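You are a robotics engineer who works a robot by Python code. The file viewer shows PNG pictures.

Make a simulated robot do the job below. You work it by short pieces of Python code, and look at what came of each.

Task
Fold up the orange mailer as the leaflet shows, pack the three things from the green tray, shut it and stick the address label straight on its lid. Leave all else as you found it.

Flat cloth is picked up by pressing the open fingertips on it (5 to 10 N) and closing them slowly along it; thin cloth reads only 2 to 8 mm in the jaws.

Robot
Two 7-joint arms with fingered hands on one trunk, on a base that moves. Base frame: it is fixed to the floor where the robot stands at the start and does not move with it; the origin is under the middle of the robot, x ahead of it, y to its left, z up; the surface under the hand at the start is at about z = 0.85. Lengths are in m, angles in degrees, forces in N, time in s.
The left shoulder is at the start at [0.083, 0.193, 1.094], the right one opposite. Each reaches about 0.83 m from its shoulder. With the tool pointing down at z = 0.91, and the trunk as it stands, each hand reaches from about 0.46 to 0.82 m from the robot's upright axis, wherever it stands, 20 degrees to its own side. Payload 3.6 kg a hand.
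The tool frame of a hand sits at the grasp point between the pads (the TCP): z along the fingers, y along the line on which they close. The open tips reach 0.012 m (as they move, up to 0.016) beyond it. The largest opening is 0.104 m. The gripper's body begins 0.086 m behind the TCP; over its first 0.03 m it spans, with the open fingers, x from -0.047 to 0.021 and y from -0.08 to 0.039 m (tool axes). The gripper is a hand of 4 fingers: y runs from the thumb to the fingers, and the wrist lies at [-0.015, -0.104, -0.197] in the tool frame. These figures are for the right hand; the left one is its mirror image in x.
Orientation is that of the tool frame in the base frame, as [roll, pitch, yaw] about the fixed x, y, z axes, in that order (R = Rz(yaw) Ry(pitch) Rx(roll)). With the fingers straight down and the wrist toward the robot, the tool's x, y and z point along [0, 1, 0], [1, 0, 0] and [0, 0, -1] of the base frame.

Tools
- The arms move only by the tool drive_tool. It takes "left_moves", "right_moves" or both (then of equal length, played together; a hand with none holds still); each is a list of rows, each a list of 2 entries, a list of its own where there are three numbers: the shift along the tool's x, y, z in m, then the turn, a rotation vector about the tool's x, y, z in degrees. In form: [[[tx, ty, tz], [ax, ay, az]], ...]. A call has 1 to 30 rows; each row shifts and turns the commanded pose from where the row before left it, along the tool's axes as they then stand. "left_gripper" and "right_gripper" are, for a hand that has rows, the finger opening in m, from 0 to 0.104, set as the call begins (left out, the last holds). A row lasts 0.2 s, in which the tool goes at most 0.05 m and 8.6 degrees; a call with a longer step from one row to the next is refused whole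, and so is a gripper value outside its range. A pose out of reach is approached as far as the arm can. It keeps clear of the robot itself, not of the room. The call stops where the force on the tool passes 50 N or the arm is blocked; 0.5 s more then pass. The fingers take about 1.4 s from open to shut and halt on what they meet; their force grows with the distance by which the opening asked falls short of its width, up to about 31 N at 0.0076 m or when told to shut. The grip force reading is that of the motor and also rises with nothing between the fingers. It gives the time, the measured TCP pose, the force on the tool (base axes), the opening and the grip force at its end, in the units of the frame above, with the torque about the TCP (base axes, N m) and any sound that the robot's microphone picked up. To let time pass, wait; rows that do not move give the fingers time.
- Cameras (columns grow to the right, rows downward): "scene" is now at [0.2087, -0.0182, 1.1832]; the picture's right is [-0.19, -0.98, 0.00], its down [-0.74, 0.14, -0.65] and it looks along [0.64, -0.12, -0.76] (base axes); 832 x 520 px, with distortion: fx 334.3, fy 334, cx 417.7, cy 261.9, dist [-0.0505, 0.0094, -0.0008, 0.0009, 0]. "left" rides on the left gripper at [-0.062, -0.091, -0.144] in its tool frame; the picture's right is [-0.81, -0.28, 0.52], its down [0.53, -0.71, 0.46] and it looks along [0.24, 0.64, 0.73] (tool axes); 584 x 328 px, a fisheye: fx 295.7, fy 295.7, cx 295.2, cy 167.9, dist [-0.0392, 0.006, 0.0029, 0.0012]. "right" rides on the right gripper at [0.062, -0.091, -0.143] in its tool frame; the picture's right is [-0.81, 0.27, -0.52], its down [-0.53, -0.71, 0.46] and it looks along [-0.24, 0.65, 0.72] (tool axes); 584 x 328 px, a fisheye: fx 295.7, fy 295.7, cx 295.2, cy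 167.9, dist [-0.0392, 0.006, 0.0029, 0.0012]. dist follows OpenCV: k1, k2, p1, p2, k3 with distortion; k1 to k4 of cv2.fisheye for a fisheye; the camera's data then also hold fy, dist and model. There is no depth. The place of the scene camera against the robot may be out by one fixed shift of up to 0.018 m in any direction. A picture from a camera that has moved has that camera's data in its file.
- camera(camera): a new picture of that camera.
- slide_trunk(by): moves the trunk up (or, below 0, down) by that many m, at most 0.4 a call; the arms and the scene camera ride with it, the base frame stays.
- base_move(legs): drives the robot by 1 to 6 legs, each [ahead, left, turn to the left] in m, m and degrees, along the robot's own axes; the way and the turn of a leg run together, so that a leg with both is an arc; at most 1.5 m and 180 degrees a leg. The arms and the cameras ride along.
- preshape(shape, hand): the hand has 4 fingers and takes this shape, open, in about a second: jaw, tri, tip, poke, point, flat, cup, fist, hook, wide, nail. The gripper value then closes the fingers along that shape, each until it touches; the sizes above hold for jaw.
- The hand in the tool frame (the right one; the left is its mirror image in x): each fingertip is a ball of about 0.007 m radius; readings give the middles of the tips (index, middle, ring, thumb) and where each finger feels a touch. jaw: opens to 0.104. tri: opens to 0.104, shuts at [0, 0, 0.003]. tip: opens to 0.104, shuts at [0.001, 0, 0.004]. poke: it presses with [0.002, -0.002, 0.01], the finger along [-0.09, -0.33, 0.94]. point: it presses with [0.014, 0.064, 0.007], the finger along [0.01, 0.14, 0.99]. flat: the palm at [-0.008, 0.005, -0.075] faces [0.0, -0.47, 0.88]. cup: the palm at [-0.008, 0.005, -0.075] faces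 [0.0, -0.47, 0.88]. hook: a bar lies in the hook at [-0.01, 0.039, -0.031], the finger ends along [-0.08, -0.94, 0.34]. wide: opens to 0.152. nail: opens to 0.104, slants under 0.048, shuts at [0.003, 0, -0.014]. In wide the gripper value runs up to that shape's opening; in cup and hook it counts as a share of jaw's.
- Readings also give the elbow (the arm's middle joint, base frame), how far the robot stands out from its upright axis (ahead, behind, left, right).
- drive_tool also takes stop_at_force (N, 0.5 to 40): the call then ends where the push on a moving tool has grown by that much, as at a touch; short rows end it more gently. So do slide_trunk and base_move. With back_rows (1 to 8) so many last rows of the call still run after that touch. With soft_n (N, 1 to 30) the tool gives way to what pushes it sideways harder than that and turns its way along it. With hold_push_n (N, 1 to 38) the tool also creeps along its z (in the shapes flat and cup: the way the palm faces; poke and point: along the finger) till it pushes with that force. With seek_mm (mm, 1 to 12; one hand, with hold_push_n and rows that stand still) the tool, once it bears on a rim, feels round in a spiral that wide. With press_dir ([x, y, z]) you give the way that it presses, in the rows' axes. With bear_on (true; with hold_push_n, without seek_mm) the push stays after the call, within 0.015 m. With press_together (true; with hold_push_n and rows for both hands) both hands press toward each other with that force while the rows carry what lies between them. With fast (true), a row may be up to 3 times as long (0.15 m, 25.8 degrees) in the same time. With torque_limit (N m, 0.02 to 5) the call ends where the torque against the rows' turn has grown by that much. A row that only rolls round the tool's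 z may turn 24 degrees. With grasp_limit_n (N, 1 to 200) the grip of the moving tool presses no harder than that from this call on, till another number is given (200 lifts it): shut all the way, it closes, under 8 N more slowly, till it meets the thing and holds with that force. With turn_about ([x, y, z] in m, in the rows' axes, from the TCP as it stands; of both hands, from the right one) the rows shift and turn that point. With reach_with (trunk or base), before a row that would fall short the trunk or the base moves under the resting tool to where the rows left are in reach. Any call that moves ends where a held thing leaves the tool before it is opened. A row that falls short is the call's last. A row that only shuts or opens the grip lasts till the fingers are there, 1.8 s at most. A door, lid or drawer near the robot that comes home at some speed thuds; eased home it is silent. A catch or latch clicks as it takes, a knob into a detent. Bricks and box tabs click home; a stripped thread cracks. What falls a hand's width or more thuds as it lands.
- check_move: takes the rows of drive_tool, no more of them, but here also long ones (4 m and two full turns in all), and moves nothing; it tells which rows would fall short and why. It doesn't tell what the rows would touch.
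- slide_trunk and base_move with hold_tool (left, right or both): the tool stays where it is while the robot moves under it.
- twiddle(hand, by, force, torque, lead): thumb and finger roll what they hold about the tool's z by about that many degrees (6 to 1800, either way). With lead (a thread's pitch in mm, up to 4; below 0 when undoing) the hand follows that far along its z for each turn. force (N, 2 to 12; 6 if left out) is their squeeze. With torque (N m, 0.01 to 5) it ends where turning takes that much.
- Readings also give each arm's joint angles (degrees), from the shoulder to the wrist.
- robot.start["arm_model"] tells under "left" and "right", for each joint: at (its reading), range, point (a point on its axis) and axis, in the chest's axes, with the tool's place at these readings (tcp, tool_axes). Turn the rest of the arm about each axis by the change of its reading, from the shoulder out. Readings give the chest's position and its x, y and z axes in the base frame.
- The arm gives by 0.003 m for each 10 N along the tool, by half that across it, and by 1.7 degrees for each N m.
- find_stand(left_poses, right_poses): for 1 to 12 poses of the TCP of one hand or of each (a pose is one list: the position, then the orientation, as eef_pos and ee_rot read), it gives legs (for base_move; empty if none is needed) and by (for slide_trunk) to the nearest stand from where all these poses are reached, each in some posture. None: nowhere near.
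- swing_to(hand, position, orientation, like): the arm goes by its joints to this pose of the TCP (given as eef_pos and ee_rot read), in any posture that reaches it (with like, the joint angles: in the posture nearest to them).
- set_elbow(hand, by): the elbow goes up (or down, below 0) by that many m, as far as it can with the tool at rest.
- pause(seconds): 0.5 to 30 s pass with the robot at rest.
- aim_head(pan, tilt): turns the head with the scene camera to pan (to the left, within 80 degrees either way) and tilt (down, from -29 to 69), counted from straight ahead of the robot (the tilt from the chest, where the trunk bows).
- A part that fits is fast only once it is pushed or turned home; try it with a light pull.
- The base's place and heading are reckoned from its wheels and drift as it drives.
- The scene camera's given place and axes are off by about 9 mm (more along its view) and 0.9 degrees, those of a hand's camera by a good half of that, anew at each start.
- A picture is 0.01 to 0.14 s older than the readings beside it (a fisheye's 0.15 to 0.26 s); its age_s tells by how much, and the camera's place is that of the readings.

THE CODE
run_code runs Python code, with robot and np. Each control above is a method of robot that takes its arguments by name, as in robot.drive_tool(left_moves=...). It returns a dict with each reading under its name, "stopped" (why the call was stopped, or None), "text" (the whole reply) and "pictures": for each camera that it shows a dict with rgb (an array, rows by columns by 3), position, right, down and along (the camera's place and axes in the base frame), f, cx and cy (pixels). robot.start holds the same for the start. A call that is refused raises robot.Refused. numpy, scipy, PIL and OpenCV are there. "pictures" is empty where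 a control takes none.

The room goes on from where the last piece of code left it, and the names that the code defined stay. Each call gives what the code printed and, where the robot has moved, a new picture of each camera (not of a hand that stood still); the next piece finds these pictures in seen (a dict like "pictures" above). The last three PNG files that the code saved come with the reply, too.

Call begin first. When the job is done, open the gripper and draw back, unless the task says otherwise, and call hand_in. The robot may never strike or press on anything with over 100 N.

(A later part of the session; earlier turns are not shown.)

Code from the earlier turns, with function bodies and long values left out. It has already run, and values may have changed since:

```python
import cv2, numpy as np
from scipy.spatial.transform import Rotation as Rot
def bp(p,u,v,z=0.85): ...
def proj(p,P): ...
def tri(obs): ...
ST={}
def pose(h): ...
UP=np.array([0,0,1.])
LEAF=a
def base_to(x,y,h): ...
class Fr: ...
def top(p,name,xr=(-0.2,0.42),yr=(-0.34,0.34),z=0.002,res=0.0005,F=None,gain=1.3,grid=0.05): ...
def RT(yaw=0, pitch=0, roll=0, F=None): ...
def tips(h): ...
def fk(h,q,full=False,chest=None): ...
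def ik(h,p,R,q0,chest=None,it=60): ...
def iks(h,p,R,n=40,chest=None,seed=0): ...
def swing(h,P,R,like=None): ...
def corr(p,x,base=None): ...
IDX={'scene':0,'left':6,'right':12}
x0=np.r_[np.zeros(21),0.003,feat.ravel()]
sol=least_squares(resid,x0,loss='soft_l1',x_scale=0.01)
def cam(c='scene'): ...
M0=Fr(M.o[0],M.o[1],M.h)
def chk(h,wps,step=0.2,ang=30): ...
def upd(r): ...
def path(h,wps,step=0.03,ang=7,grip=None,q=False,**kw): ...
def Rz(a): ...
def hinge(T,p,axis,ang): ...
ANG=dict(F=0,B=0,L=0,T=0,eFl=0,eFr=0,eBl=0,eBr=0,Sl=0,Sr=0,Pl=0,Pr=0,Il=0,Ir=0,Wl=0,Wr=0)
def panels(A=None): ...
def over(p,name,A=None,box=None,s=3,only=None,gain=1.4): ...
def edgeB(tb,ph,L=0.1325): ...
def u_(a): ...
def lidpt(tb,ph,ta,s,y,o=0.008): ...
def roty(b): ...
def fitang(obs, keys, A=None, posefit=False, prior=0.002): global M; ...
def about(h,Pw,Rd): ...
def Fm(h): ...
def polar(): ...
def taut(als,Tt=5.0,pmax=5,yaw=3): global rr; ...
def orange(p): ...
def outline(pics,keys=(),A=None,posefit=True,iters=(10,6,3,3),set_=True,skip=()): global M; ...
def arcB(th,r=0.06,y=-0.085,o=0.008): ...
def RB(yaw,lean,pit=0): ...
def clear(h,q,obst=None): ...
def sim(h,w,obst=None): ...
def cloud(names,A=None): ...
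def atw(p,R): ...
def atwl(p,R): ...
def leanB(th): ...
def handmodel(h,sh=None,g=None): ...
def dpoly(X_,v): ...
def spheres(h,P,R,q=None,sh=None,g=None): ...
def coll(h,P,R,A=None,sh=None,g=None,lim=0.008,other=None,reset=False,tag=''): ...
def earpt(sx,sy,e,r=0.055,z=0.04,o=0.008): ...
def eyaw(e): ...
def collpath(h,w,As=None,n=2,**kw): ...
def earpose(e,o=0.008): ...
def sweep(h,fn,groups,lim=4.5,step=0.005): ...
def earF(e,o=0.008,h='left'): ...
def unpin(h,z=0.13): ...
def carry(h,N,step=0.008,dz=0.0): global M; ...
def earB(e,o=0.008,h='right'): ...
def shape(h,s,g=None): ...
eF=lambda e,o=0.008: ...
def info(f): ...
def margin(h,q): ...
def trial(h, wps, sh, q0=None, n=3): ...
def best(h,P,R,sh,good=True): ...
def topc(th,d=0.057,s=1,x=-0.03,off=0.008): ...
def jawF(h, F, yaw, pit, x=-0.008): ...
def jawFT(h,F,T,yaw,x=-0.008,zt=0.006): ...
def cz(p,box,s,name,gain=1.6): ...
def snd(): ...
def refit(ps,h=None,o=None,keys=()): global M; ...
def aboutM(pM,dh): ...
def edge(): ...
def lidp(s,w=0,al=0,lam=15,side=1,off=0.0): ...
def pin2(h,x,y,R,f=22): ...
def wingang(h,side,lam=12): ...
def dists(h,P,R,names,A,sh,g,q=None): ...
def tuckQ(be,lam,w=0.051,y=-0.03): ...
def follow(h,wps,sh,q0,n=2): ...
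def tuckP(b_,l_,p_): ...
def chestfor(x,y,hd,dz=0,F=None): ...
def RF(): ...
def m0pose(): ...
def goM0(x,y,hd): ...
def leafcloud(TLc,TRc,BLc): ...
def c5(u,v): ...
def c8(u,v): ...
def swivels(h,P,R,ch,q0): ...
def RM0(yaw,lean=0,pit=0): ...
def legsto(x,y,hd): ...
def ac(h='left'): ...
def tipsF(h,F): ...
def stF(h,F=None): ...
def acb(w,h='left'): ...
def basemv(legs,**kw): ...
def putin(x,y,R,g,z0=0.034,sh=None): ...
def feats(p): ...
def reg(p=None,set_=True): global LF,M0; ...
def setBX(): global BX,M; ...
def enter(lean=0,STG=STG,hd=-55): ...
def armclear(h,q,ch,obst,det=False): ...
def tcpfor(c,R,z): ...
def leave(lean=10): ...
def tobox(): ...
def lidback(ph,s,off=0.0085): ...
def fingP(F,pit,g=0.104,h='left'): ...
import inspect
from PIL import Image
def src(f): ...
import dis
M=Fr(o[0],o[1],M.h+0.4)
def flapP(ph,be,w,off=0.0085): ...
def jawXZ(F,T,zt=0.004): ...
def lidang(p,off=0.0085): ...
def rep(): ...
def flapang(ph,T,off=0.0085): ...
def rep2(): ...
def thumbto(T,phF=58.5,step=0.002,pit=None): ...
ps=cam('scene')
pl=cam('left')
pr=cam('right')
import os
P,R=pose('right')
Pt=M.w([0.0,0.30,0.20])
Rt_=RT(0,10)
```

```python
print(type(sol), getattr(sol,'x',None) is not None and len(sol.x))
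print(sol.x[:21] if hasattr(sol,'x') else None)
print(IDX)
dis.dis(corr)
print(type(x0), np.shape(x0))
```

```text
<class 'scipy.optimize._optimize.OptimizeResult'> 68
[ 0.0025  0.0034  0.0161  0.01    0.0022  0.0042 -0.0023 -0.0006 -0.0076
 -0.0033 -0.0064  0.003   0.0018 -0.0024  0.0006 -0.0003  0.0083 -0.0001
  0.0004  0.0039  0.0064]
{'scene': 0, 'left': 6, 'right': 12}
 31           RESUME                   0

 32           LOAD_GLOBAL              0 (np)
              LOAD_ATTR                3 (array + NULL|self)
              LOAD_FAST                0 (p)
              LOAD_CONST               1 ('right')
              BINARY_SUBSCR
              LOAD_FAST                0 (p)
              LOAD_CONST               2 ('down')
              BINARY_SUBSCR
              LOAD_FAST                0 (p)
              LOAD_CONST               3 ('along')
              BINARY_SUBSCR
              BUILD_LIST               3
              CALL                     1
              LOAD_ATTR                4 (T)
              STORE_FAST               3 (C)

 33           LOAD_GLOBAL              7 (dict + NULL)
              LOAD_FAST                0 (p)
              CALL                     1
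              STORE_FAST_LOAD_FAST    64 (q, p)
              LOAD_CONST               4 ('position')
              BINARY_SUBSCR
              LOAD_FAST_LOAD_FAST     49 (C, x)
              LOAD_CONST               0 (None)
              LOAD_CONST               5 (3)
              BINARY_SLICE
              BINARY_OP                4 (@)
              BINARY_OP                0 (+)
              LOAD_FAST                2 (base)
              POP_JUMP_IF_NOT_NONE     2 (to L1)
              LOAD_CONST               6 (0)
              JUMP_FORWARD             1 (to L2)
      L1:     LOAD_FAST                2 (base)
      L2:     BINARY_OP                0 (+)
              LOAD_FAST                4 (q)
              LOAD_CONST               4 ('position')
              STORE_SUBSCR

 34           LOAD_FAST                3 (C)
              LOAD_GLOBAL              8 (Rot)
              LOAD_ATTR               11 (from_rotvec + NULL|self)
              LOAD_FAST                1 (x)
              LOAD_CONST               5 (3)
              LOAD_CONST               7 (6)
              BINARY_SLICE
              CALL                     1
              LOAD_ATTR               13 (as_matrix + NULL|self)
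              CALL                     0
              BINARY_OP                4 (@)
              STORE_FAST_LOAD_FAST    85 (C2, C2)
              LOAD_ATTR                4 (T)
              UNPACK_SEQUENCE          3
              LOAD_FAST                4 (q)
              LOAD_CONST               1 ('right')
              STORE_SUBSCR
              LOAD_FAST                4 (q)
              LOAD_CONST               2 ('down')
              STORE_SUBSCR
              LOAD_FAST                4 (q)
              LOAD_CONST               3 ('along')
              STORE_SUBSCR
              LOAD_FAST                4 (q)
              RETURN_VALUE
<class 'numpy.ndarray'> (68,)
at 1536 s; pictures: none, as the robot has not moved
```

```python
X=sol.x.copy(); XCAL=X.copy()
ps=cam('scene'); pl=cam('left')
try: reg(ps,set_=False)
except Exception as e: print(e)
im=np.array(Image.fromarray(pl['rgb']).resize((1752,984),Image.LANCZOS))
for t_ in tips('left'):
    uv=np.ravel(proj(pl,M.w(t_))); cv2.circle(im,(int((uv[0]+.5)*3),int((uv[1]+.5)*3)),4,(0,255,255),-1)
Image.fromarray(im).save('l.png')
cz(ps,(240,170,500,370),5,'a.png',1.2)
Image.fromarray(LEAF['rgb']).resize((LEAF['rgb'].shape[1]*2,LEAF['rgb'].shape[0]*2),Image.LANCZOS).save('o.png')
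```

```text
matches 178 inl 112 med 0.53 shift at TL [0.0001 0.0003] dh -0.09
at 1536 s; pictures: l.png, a.png, o.png
```

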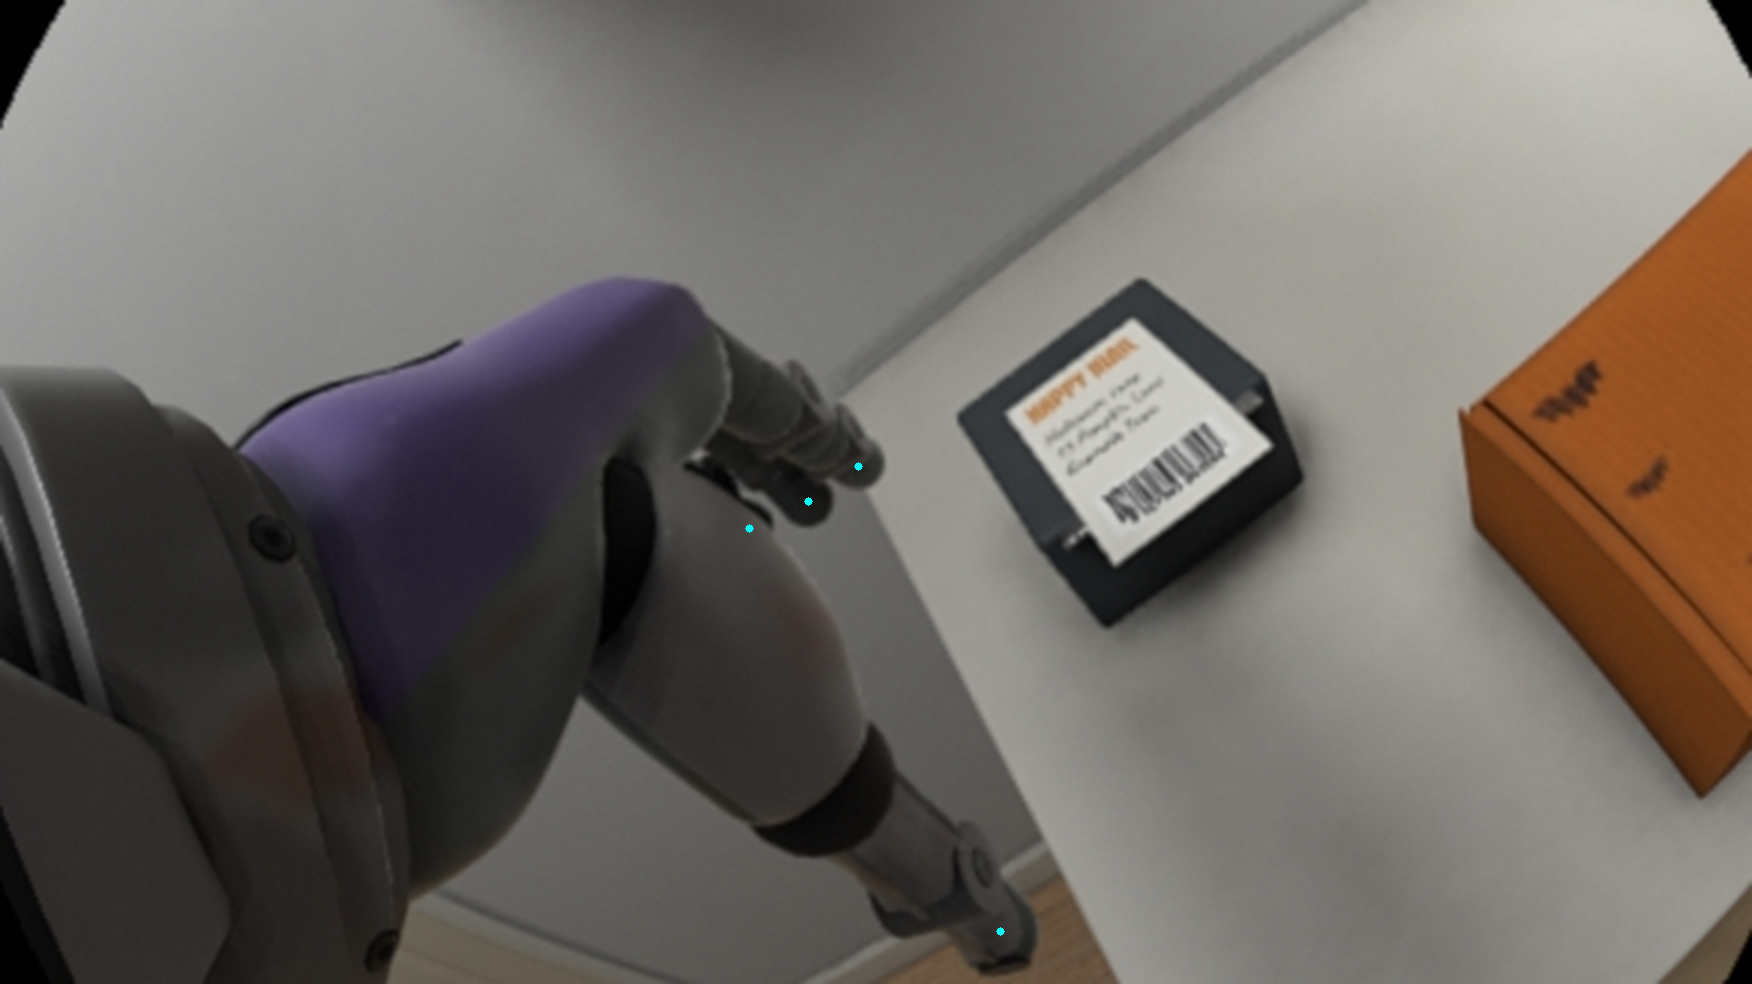

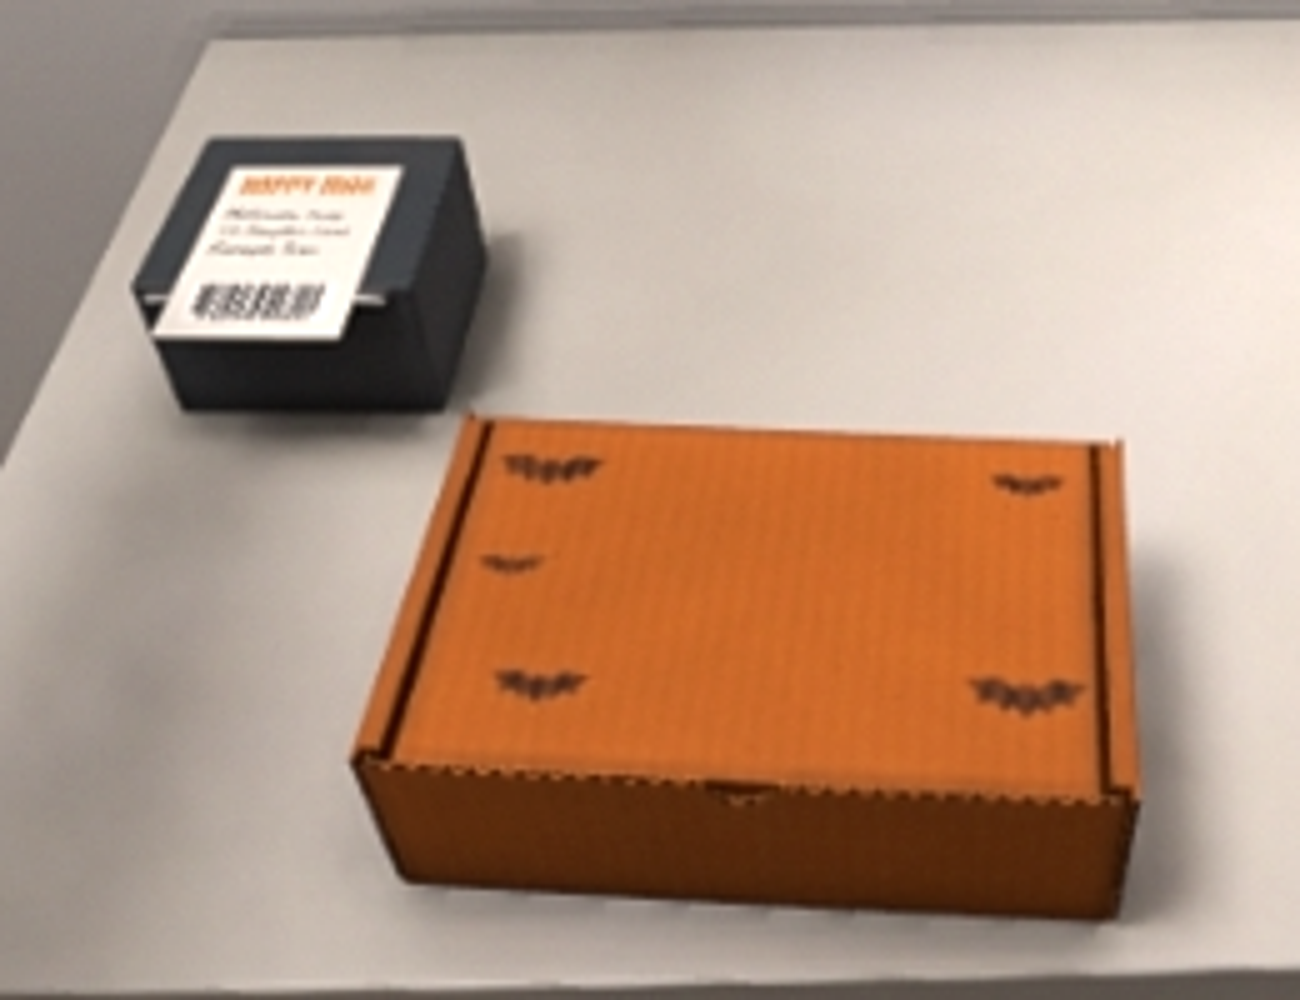

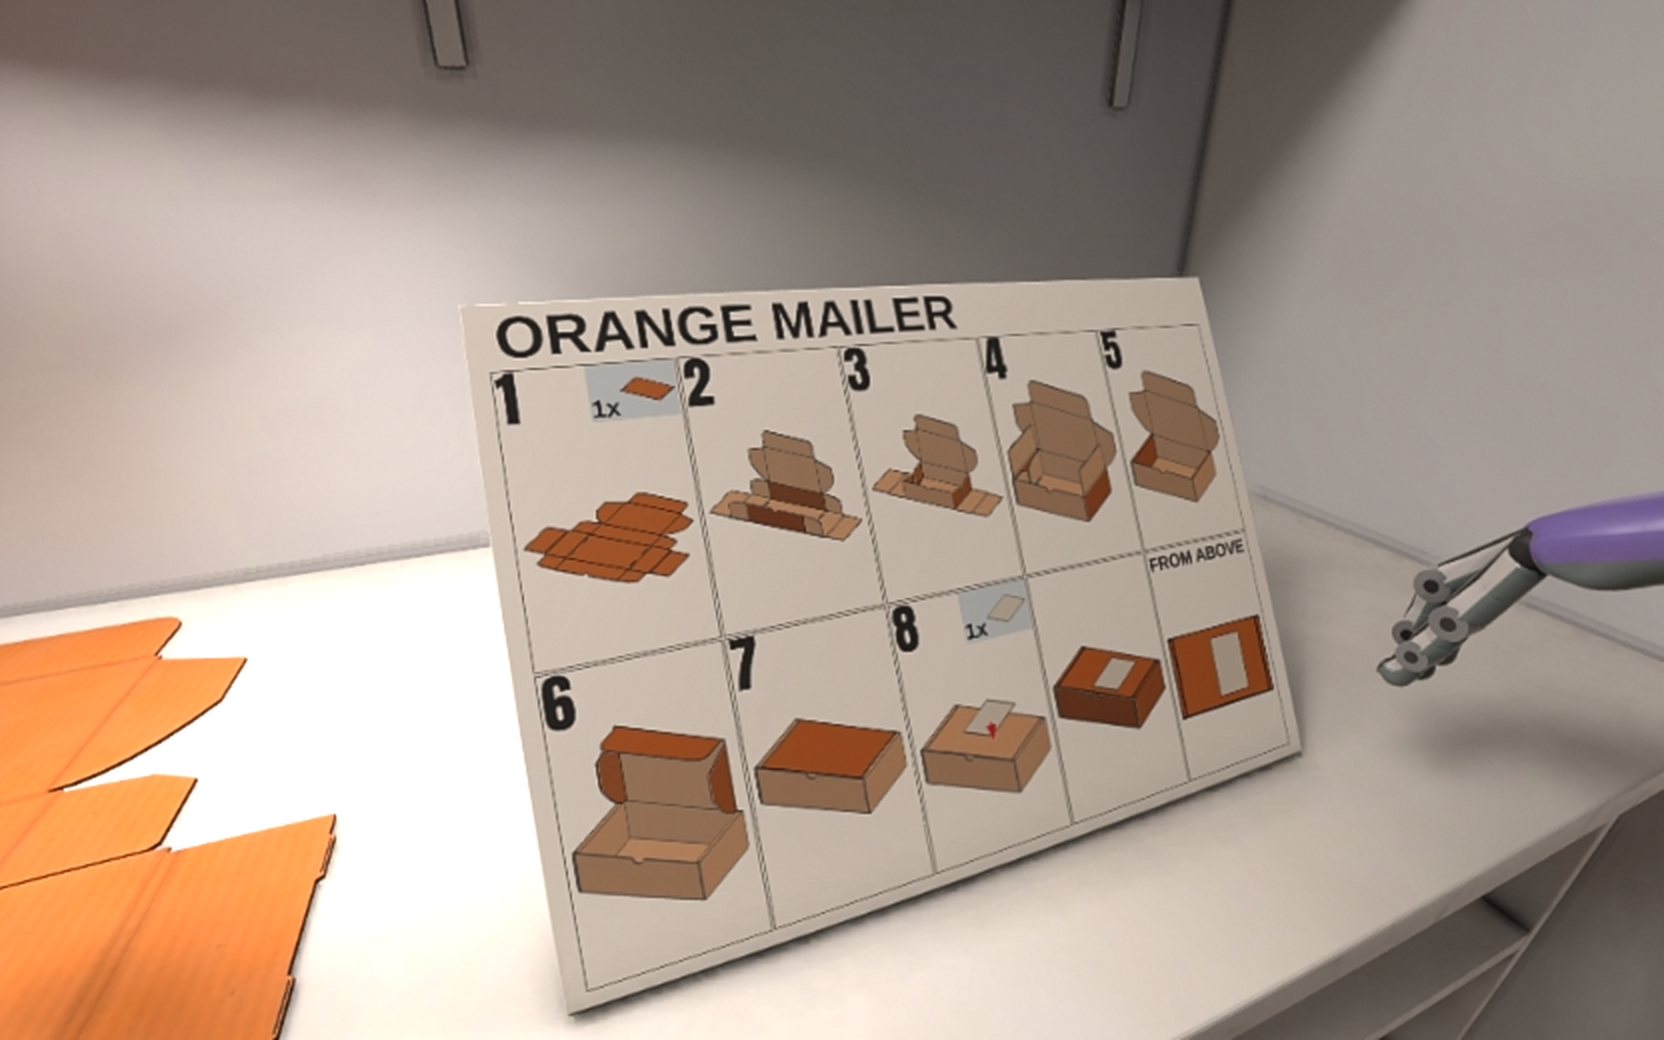

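```python
cz(pl,(310,85,445,215),8,'b.png',1.2)
cz(ps,(260,190,345,260),12,'a.png',1.1)
ANG.update({'L':90,'T':90,'Wl':90,'Wr':90})
Mold=M
res_=outline([ps,pl],keys=(),posefit=True)
print(vars(M))
over(ps,'c.png',box=(290,230,490,370),s=6,only=['F','L','Sl','Sr','Pl','Pr'],gain=1.1)
```

```text
{} pose [-9.1 -4.9  2.9] n [288, 153] med 0.84
{'o': array([ 0.4862, -0.1864,  0.85  ]), 'h': np.float64(11.78035197716864), 'R': Rotation.from_matrix(array([[ 0.9789, -0.2042,  0.    ],
                            [ 0.2042,  0.9789,  0.    ],
                            [ 0.    ,  0.    ,  1.    ]]))}
box (290, 230, 490, 370) scale 6
at 1536 s; pictures: b.png, a.png, c.png
```

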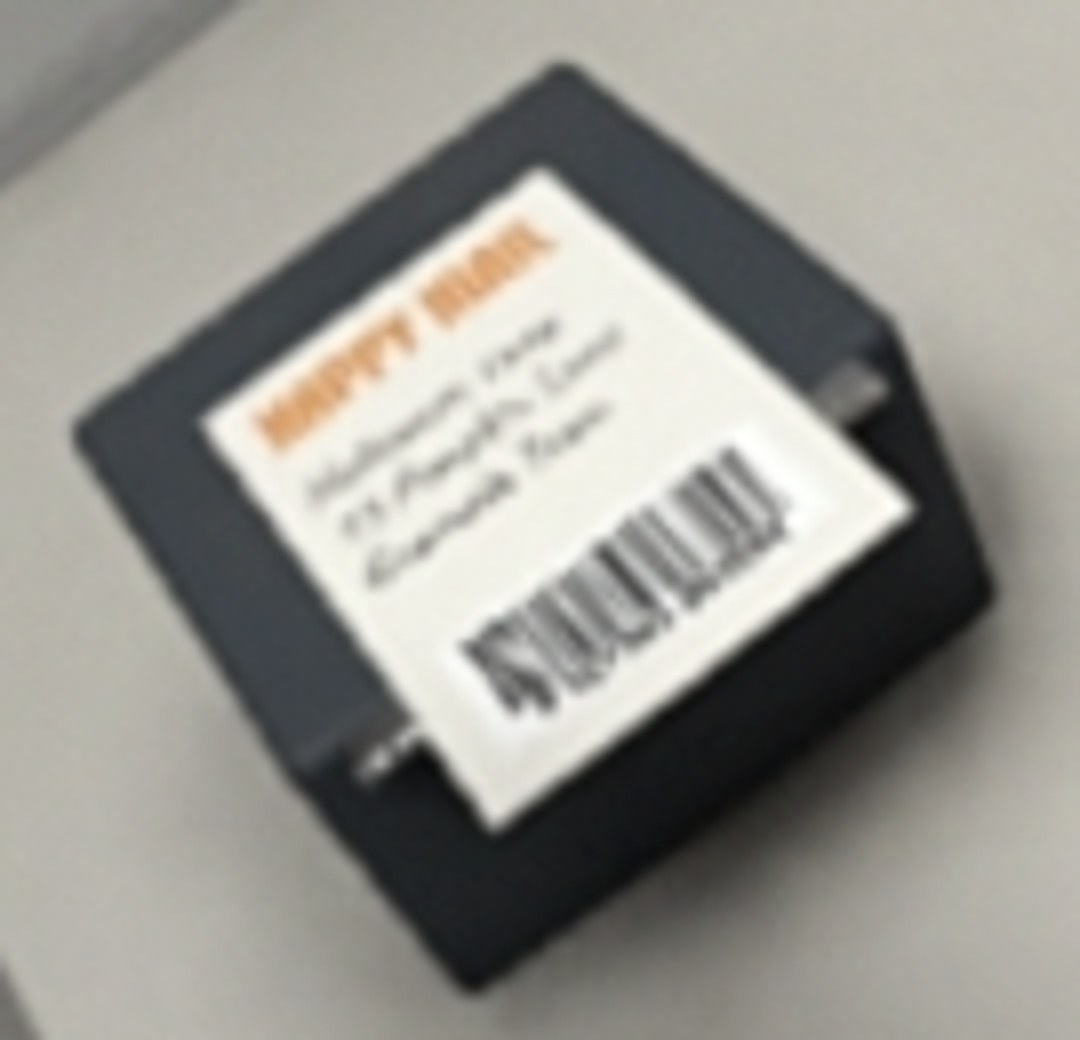

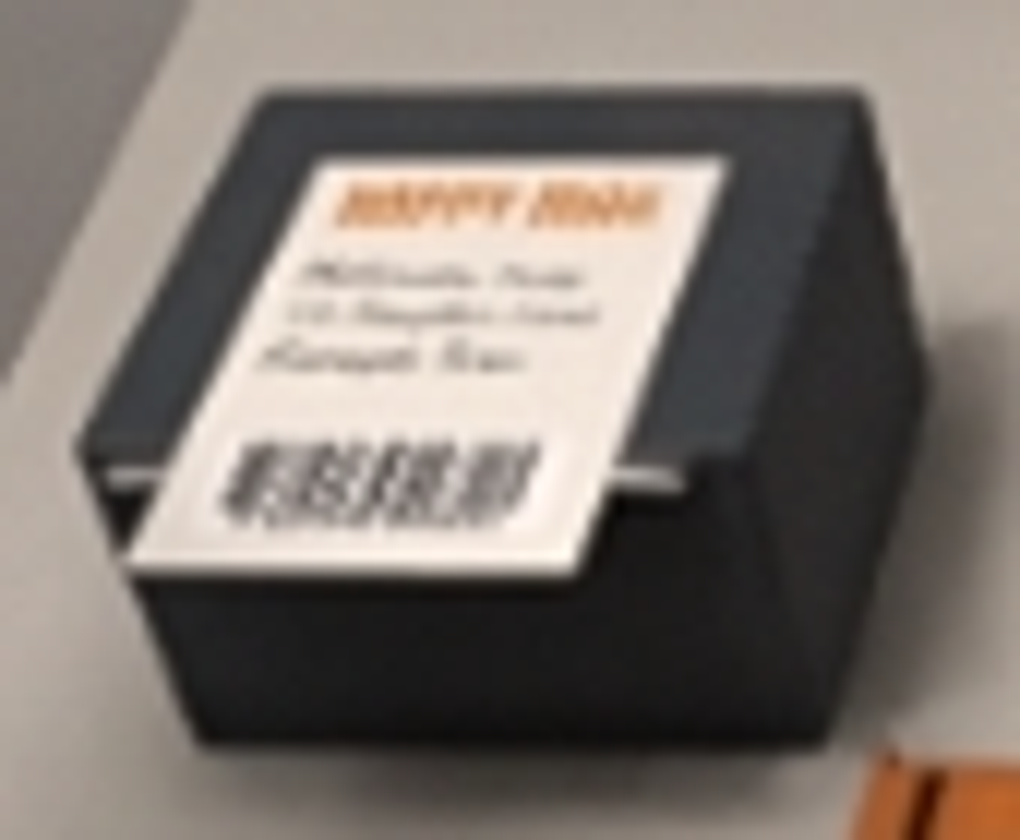

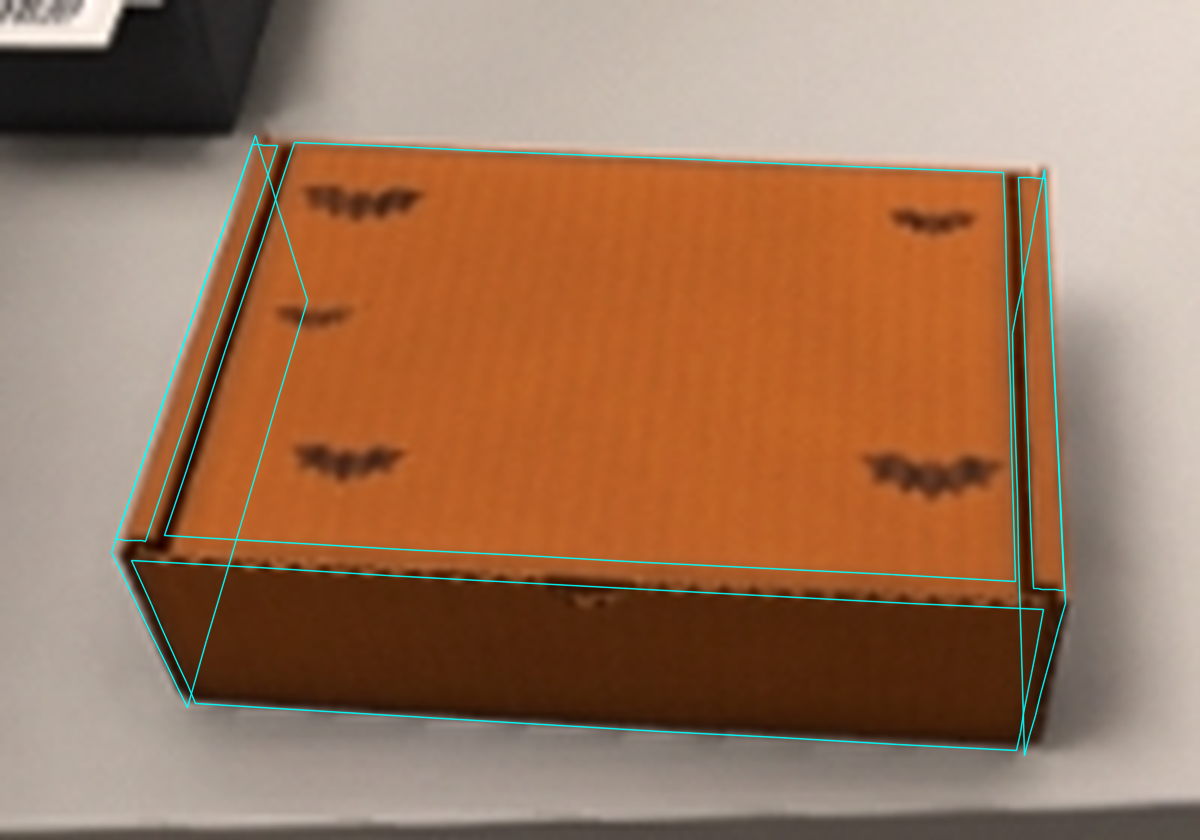

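```python
def px(uv,o,s): return (o[0]+uv[0]/s-0.5,o[1]+uv[1]/s-0.5)
LC={}
for k,a_,b_ in [('TL',(200,422),(318,160)),('TR',(541,165),(730,158)),('BR',(917,511),(576,576)),('BL',(492,834),(124,570)),
 ('pbl',(72,432),(262,92)),('pbr',(566,58),(866,90)),('pfr',(888,315),(748,452)),('pfl',(292,775),(72,445)),('botr',(997,595),(825,750)),('botl',(472,997),(200,745)),('barl',(360,775),(108,478)),('barr',(885,385),(686,480))]:
    Xw,e_=tri([(pl,*px(a_,(310,85),8)),(ps,*px(b_,(260,190),12))]); LC[k]=Xw
    print(k,M.l(Xw).round(4),M0.l(Xw).round(4),np.round(e_,4))
for a_,b_ in [('TL','TR'),('BL','BR'),('BL','TL'),('BR','TR')]:
    d_=LC[b_]-LC[a_]; print(a_,b_,np.linalg.norm(d_).round(4),np.degrees(np.arctan2(d_[1],d_[0])).round(1))
```

```text
TL [0.2311 0.2656 0.076 ] [0.1934 0.3501 0.076 ] [0.0003 0.0003]
TR [0.2363 0.1886 0.0753] [0.1905 0.273  0.0753] [0.0001 0.0001]
BR [0.121  0.1835 0.0736] [0.0754 0.28   0.0736] [0.0002 0.0002]
BL [0.1188 0.2609 0.0726] [0.0813 0.3572 0.0726] [0.0001 0.0001]
pbl [0.2576 0.2873 0.0718] [0.222  0.3689 0.0718] [0.0001 0.0001]
pbr [0.2616 0.1695 0.0734] [0.2137 0.2514 0.0734] [0.0001 0.0001]
pfr [0.1575 0.1645 0.0717] [0.1097 0.2573 0.0717] [0.0008 0.0008]
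pfl [0.1503 0.2822 0.073 ] [0.1148 0.3751 0.073 ] [0.0001 0.0001]
botr [0.1572 0.1649 0.0004] [0.1094 0.2577 0.0004] [0.0001 0.0001]
botl [ 0.1516  0.2825 -0.0001] [ 0.1162  0.3752 -0.0001] [0.0001 0.0001]
barl [0.1432 0.2732 0.072 ] [0.1068 0.3669 0.072 ] [0.0002 0.0002]
barr [0.1473 0.1727 0.072 ] [0.1004 0.2665 0.072 ] [0.0004 0.0004]
TL TR 0.0772 -74.4
BL BR 0.0774 -76.6
BL TL 0.1125 14.2
BR TR 0.1154 14.3
at 1536 s; pictures: none, as the robot has not moved
```

```python
c_=(LC['BL']+LC['BR'])/2; LB=Fr(c_[0],c_[1],14.3)
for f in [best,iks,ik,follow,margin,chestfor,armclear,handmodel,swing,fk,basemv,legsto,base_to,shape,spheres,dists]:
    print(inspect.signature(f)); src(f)
print([ (j['range']) for j in robot.start['arm_model']['left']['joints']] if 'joints' in robot.start['arm_model']['left'] else robot.start['arm_model']['left'])
print(handmodel('left','jaw',0.0) if True else '')
```

```text
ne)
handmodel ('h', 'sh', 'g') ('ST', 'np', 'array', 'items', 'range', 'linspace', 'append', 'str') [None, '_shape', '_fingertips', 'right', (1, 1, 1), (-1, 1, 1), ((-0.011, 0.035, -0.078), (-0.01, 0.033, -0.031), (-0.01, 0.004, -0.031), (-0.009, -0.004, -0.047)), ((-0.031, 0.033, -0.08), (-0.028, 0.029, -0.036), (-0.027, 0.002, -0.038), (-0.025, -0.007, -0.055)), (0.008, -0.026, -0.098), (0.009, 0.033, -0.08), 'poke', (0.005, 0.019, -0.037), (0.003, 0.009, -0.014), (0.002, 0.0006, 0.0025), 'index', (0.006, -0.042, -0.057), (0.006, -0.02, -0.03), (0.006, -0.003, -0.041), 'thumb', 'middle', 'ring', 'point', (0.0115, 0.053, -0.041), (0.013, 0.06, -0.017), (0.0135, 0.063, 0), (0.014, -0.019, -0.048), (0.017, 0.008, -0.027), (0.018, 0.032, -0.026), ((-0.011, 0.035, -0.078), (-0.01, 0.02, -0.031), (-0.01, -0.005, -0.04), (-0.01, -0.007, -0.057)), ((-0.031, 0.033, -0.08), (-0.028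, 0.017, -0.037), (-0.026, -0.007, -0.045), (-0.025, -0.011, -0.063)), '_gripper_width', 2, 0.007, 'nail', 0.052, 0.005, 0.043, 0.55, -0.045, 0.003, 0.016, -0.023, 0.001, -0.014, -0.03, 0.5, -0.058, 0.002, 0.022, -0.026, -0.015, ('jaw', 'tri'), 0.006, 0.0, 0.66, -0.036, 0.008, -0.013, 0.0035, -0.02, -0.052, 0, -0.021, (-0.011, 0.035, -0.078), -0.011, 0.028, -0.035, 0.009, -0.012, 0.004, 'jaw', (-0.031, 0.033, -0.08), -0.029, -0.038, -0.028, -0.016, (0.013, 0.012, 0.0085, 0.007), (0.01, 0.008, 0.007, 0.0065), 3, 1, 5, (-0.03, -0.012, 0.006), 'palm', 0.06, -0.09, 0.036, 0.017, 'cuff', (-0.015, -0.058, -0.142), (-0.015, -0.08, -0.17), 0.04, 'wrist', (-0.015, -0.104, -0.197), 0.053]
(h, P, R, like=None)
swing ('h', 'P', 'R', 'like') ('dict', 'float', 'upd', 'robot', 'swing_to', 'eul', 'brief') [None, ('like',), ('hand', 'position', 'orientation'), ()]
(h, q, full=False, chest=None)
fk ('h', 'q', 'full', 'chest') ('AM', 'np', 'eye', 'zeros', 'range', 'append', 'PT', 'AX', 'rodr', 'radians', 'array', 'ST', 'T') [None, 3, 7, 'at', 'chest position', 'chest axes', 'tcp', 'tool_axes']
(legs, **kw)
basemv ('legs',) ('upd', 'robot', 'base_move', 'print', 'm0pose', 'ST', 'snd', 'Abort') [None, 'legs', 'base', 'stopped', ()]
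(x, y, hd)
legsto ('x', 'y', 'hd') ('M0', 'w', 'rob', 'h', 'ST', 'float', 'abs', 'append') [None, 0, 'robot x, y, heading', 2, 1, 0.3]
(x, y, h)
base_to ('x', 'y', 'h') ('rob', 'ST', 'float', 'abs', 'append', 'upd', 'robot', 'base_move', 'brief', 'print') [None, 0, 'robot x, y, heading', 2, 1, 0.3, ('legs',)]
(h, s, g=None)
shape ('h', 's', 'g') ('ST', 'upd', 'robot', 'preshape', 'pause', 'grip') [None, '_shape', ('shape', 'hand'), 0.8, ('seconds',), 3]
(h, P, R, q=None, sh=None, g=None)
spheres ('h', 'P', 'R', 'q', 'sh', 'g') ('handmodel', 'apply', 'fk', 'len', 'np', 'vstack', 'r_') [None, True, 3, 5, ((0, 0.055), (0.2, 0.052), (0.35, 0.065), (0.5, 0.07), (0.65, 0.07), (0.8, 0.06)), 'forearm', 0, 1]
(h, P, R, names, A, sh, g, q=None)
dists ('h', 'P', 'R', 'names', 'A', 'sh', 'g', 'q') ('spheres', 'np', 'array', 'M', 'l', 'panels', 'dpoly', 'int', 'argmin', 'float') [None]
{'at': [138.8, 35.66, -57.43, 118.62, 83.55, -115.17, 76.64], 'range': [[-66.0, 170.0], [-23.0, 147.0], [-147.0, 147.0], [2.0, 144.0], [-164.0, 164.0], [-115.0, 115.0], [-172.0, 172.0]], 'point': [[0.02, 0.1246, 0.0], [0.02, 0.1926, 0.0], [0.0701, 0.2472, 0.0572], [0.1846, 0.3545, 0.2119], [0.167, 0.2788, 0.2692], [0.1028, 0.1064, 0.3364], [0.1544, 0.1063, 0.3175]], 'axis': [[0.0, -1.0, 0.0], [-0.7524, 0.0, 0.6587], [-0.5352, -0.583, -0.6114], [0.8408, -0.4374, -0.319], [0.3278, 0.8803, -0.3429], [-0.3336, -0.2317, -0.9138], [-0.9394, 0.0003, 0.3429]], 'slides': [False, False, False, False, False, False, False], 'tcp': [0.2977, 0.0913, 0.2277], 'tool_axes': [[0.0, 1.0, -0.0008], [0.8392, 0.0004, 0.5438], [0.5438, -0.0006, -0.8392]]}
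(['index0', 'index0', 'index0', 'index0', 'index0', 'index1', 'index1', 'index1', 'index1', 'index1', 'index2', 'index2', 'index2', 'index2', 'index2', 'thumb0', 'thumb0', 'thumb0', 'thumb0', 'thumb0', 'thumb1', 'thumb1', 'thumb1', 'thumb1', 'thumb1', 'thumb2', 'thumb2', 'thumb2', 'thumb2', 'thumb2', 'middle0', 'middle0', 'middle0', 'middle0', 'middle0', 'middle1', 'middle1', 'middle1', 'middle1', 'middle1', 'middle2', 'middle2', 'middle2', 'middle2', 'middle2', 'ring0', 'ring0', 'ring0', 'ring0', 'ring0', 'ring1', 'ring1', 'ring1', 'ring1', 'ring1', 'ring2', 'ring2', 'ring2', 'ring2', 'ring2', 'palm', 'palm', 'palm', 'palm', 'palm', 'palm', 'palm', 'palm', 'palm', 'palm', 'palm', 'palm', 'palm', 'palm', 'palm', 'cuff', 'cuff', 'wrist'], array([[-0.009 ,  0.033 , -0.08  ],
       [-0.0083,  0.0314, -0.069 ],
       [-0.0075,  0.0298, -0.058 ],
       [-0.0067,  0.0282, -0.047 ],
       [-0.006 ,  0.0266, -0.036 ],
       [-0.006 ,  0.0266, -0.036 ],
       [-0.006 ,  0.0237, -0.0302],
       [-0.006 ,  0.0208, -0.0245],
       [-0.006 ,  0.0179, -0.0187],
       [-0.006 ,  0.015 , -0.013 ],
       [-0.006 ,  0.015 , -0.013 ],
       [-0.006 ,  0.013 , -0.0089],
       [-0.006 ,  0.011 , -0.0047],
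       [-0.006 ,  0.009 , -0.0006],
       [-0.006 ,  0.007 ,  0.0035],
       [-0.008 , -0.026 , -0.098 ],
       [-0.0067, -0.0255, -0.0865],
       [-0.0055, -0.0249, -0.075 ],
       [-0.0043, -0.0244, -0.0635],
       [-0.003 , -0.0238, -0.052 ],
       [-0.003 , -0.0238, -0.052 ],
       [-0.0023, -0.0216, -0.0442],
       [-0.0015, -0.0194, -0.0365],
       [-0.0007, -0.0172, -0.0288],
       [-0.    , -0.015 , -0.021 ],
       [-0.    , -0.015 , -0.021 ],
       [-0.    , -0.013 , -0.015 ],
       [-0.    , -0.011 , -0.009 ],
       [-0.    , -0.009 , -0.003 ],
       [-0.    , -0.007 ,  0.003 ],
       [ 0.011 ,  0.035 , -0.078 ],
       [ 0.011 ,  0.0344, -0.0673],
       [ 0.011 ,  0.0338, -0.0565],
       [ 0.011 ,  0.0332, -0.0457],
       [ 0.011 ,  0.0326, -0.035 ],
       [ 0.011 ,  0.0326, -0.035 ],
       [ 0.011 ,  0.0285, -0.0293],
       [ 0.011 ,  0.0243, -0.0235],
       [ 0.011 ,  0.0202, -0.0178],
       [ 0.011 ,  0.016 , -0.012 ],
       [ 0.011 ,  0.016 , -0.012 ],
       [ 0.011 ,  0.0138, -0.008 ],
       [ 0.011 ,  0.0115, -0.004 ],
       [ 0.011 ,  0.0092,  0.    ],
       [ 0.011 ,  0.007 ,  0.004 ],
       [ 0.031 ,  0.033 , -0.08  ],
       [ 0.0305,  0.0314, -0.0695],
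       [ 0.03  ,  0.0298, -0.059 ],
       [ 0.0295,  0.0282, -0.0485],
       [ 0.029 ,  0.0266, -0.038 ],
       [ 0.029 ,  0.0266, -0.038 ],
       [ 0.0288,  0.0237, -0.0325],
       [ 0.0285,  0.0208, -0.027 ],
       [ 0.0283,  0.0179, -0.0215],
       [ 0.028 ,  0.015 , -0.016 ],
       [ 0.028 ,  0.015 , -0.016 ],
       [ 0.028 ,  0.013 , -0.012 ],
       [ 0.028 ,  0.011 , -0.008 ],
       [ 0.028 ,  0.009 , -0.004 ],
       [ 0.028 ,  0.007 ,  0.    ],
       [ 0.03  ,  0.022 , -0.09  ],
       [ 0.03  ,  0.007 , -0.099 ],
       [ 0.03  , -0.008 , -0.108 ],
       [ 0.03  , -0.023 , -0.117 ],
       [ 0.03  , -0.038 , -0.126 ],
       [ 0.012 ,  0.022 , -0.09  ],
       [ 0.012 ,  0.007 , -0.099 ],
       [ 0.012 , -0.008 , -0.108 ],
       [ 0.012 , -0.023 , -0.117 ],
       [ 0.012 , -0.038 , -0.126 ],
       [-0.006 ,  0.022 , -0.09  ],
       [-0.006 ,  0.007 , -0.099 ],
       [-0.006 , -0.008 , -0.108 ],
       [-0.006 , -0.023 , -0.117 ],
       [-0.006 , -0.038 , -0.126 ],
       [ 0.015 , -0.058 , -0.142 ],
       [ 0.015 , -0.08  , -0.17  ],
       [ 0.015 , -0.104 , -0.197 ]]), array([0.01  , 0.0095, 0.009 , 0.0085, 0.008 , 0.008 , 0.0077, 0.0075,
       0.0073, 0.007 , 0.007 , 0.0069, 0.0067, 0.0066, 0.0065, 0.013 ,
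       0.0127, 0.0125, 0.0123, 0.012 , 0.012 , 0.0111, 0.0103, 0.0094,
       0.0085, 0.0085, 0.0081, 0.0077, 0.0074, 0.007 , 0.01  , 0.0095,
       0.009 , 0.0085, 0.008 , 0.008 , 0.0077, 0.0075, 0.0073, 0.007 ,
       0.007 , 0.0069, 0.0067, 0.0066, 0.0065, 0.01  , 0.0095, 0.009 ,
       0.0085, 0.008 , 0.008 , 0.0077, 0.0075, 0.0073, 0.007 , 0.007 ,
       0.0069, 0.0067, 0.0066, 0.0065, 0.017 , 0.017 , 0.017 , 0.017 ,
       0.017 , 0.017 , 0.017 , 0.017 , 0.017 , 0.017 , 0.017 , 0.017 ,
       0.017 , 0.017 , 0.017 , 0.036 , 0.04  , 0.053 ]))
at 1536 s; pictures: none, as the robot has not moved
```

```python
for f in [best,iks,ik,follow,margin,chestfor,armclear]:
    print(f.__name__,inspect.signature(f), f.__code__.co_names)
def RL(p,flip=False,F=None,yaw=0):
    R=RT(yaw,p,0,F=F)
    return R*Rot.from_euler('z',180,degrees=True) if flip else R
Pp=LB.w([0.010,0,0.074]); Pq=M.w([-0.045,-0.021,0.10])
for flip,ps__ in [(False,(50,60,65)),(True,(50,65,80,90))]:
    for p_ in ps__:
        print('flip',flip,'p',p_)
        print('  pick',best('left',Pp,RL(p_,flip,LB)))
        print('  put ',best('left',Pq,RL(p_,flip,M)))
```

```text
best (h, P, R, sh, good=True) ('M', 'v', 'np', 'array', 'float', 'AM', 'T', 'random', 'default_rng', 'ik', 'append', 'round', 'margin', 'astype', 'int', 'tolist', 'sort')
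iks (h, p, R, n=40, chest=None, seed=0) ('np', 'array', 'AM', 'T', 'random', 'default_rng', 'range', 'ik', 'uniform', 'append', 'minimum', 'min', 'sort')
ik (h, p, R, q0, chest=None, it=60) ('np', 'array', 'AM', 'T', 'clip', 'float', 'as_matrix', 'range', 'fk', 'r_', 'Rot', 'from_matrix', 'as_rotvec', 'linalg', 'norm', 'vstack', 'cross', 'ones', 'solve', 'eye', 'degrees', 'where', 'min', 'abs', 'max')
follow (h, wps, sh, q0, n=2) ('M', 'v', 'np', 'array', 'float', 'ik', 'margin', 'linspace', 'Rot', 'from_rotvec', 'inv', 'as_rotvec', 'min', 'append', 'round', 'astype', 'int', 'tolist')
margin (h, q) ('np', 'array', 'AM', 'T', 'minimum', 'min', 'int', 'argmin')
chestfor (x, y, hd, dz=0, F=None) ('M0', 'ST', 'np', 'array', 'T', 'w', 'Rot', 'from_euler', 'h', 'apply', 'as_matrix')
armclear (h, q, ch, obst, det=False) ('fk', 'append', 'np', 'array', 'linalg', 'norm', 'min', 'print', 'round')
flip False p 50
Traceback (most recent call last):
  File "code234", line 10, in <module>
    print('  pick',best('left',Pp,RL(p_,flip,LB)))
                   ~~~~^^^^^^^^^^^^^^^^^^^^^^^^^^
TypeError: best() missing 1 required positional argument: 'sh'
at 1536 s; pictures: none, as the robot has not moved
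```

```python
print(M.l([*ST['robot x, y, heading'][:2],0.85]))
for flip,ps__ in [(False,(55,65)),(True,(55,70,85))]:
    for p_ in ps__:
        for sh_ in [(0,0,0),(-0.08,0,0),(0,0.1,0)]:
            print('flip',flip,'p',p_,sh_)
            print('  pick',best('left',Pp,RL(p_,flip,LB),sh_))
            print('  put ',best('left',Pq,RL(p_,flip,M),sh_))
```

```text
[-0.5255 -0.0759  0.    ]
flip False p 55 (0, 0, 0)
  pick [(53, [46, 48, -54, 78, 111, 38, -49]), (50, [29, 27, -9, 78, 87, 11, -59])]
  put  [(30, [27, 30, -57, 114, 113, 65, -92]), (29, [53, 37, -88, 114, 124, 86, -80])]
flip False p 55 (-0.08, 0, 0)
  pick [(49, [57, 34, -51, 51, 91, 27, -33]), (49, [52, 30, -34, 51, 74, 20, -30])]
  put  [(41, [27, 18, -40, 102, 114, 46, -98]), (41, [26, 18, -39, 102, 114, 45, -98])]
flip False p 55 (0, 0.1, 0)
  pick [(45, [49, 39, -59, 82, 119, 46, -64]), (31, [29, 8, -3, 82, 103, 8, -95])]
  put  [(32, [24, 9, -54, 103, 104, 59, -100]), (28, [19, 5, -48, 103, 101, 54, -102])]
flip False p 65 (0, 0, 0)
  pick [(59, [57, 47, -78, 69, 105, 56, -31]), (29, [32, 6, 18, 69, -34, 22, 36])]
  put  [(37, [21, 26, -52, 107, 93, 59, -80]), (36, [40, 34, -77, 107, 106, 79, -77])]
flip False p 65 (-0.08, 0, 0)
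  pick [(34, [65, 31, -76, 36, 91, 47, -14]), (30, [53, 7, 26, 36, -38, 34, 27])]
  put  [(44, [48, 30, -74, 95, 111, 71, -72]), (35, [22, 12, -33, 95, 85, 38, -77])]
flip False p 65 (0, 0.1, 0)
  pick [(48, [35, 25, -31, 73, 79, 35, -49]), (43, [32, 20, -22, 73, 69, 29, -46])]
  put  [(36, [30, 13, -64, 96, 94, 68, -85]), (17, [9, -6, -33, 96, -117, -37, 102])]
flip True p 55 (0, 0, 0)
  pick [(54, [90, 46, -88, 69, -108, 61, 34]), (46, [98, 46, -101, 69, -101, 56, 36])]
  put  [(31, [92, 33, -94, 113, -125, 83, 88]), (28, [86, 34, -87, 113, 52, -87, -95])]
flip True p 55 (-0.08, 0, 0)
  pick [(9, [95, 17, -107, 11, -72, 56, 0]), (9, [94, 17, -91, 11, -88, 58, 0])]
  put  [(40, [95, 29, -95, 95, -119, 75, 75]), (38, [93, 29, -92, 95, 60, -77, -106])]
flip True p 55 (0, 0.1, 0)
  pick [(52, [94, 36, -95, 72, -110, 62, 48]), (50, [96, 36, -97, 72, -109, 61, 49])]
  put  [(29, [91, 15, -93, 100, -124, 86, 92]), (28, [90, 15, -91, 100, 54, -87, -89])]
flip True p 70 (0, 0, 0)
  pick [(44, [94, 52, -103, 82, 55, -43, -124]), (40, [80, 52, -80, 82, 50, -51, -132])]
  put  [(24, [84, 34, -95, 120, 32, -87, -85]), (24, [83, 34, -93, 120, 31, -87, -86])]
flip True p 70 (-0.08, 0, 0)
  pick [(49, [90, 37, -93, 51, -110, 41, 32]), (49, [88, 37, -89, 51, -113, 43, 31])]
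  put  [(38, [88, 31, -93, 104, 37, -77, -95]), (37, [86, 31, -90, 104, 36, -78, -97])]
flip True p 70 (0, 0.1, 0)
  pick [(56, [87, 42, -91, 84, 46, -56, -116]), (54, [83, 42, -85, 84, 44, -58, -118])]
  put  [(27, [89, 15, -99, 107, 37, -88, -78]), (26, [89, 15, -98, 107, 36, -89, -79])]
flip True p 85 (0, 0, 0)
  pick [(57, [78, 55, -89, 87, 22, -39, -105]), (57, [76, 55, -85, 87, 23, -40, -107])]
  put  [(22, [83, 33, -104, 122, 10, -89, -76]), (22, [81, 33, -103, 122, 10, -89, -77])]
flip True p 85 (-0.08, 0, 0)
  pick [(50, [83, 41, -89, 61, 38, -30, -122]), (49, [81, 41, -86, 61, 38, -31, -123])]
  put  [(37, [86, 31, -101, 107, 16, -77, -82]), (37, [84, 31, -99, 107, 15, -77, -84])]
flip True p 85 (0, 0.1, 0)
  pick [(55, [81, 44, -91, 89, 19, -51, -98]), (55, [77, 44, -86, 89, 18, -52, -101])]
  put  [(26, [97, 9, -117, 108, 25, -89, -60]), (22, [87, 13, -107, 108, 18, -93, -69])]
at 1536 s; pictures: none, as the robot has not moved
```

```python
Pa=LB.w([-0.12,0.04,0.20]); Ra=RL(68,True,LB)
q0_=np.array(ST['left_joint angles']); print(q0_, LB.l(pose('left')[0]))
ql=q0_.copy(); ql[6]-=180
out_=ik('left',Pa,Ra,ql); print(out_)
qs=out_[0] if isinstance(out_,tuple) else out_
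swing('left',Pa,Ra,like=[float(v) for v in qs])
print(ST['left_joint angles'])
```

```text
[ 59.2  81.6 -43.8 104.7  61.9 -47.1  30.4] [-0.0956  0.0845  0.1999]
(array([  59.8953,   77.0352,  -45.6108,  120.1342,   57.7235,  -71.4313,
       -131.0939]), np.float64(2.013728107269081e-05))
t1540
 l p[0.4317, 0.0649, 1.0496] r[-111.8, 0.1, -75.4] F[-0.1, 0.8, 0.4] w0.1021 g0.0
 r p[0.4194, -0.4387, 1.0012] r[172.0, -0.2, -177.7] F[0.0, 0.0, 0.1] w0.0960 g0.0
[59.8, 77.4, -45.6, 120.7, 57.4, -71.3, -130.5]
at 1540 s; pictures: scene, left
```

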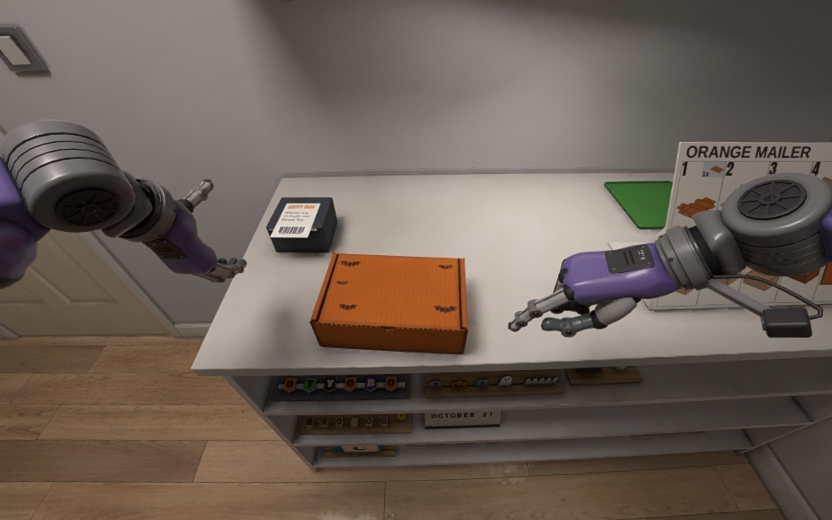

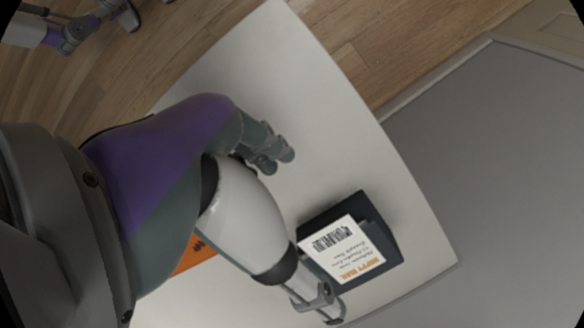

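```python
wp=[(LB.w([-0.07,0.01,0.14]),RL(80,True,LB)),(LB.w([-0.04,0,0.085]),RL(88,True,LB)),(LB.w([-0.035,0,0.074]),RL(88,True,LB))]
chk('left',wp+[(LB.w([0.007,0,0.074]),RL(88,True,LB))])
for k,(P,R) in enumerate(wp+[(LB.w([0.007,0,0.074]),RL(88,True,LB))]):
    coll('left',P,R,g=0.03,reset=(k==0),lim=0.03)
path('left',wp[:1],step=0.02,grip=0.03)
path('left',wp[1:],step=0.012)
stF('left',LB)
ps=cam('scene'); pl=cam('left')
im=np.array(Image.fromarray(pl['rgb']).resize((1752,984),Image.LANCZOS))
for k in ['TL','TR','BL','BR','barl','barr']:
    uv=np.ravel(proj(pl,LC[k])); cv2.circle(im,(int((uv[0]+.5)*3),int((uv[1]+.5)*3)),3,(0,255,255),-1)
Image.fromarray(im).save('l.png')
```

```text
every row is in reach
left fingertips at the last pose, as now bent (base frame): [[0.564, 0.062, 0.865], [0.569, 0.046, 0.865], [0.569, 0.029, 0.865], [0.569, 0.057, 0.984]]
 ikerr 0.000 lim j4 32 | 
 ikerr 0.000 lim j4 43 | 
 ikerr 0.000 lim j4 46 | table:middle 25
 ikerr 0.000 lim j7 50 | table:middle 25 ; printer:index2 22,thumb2 25,middle 19,ring 22
left tips [[-0.032, 0.0049, 0.0544], [-0.031, -0.012, 0.054], [-0.0355, -0.0272, 0.0526], [-0.0312, -0.0008, 0.0998]] touch None F [ 0.2 -0.1 -0.7] w 0.0301 g 0.1 None []
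at 1543 s; pictures: scene, left, l.png
```

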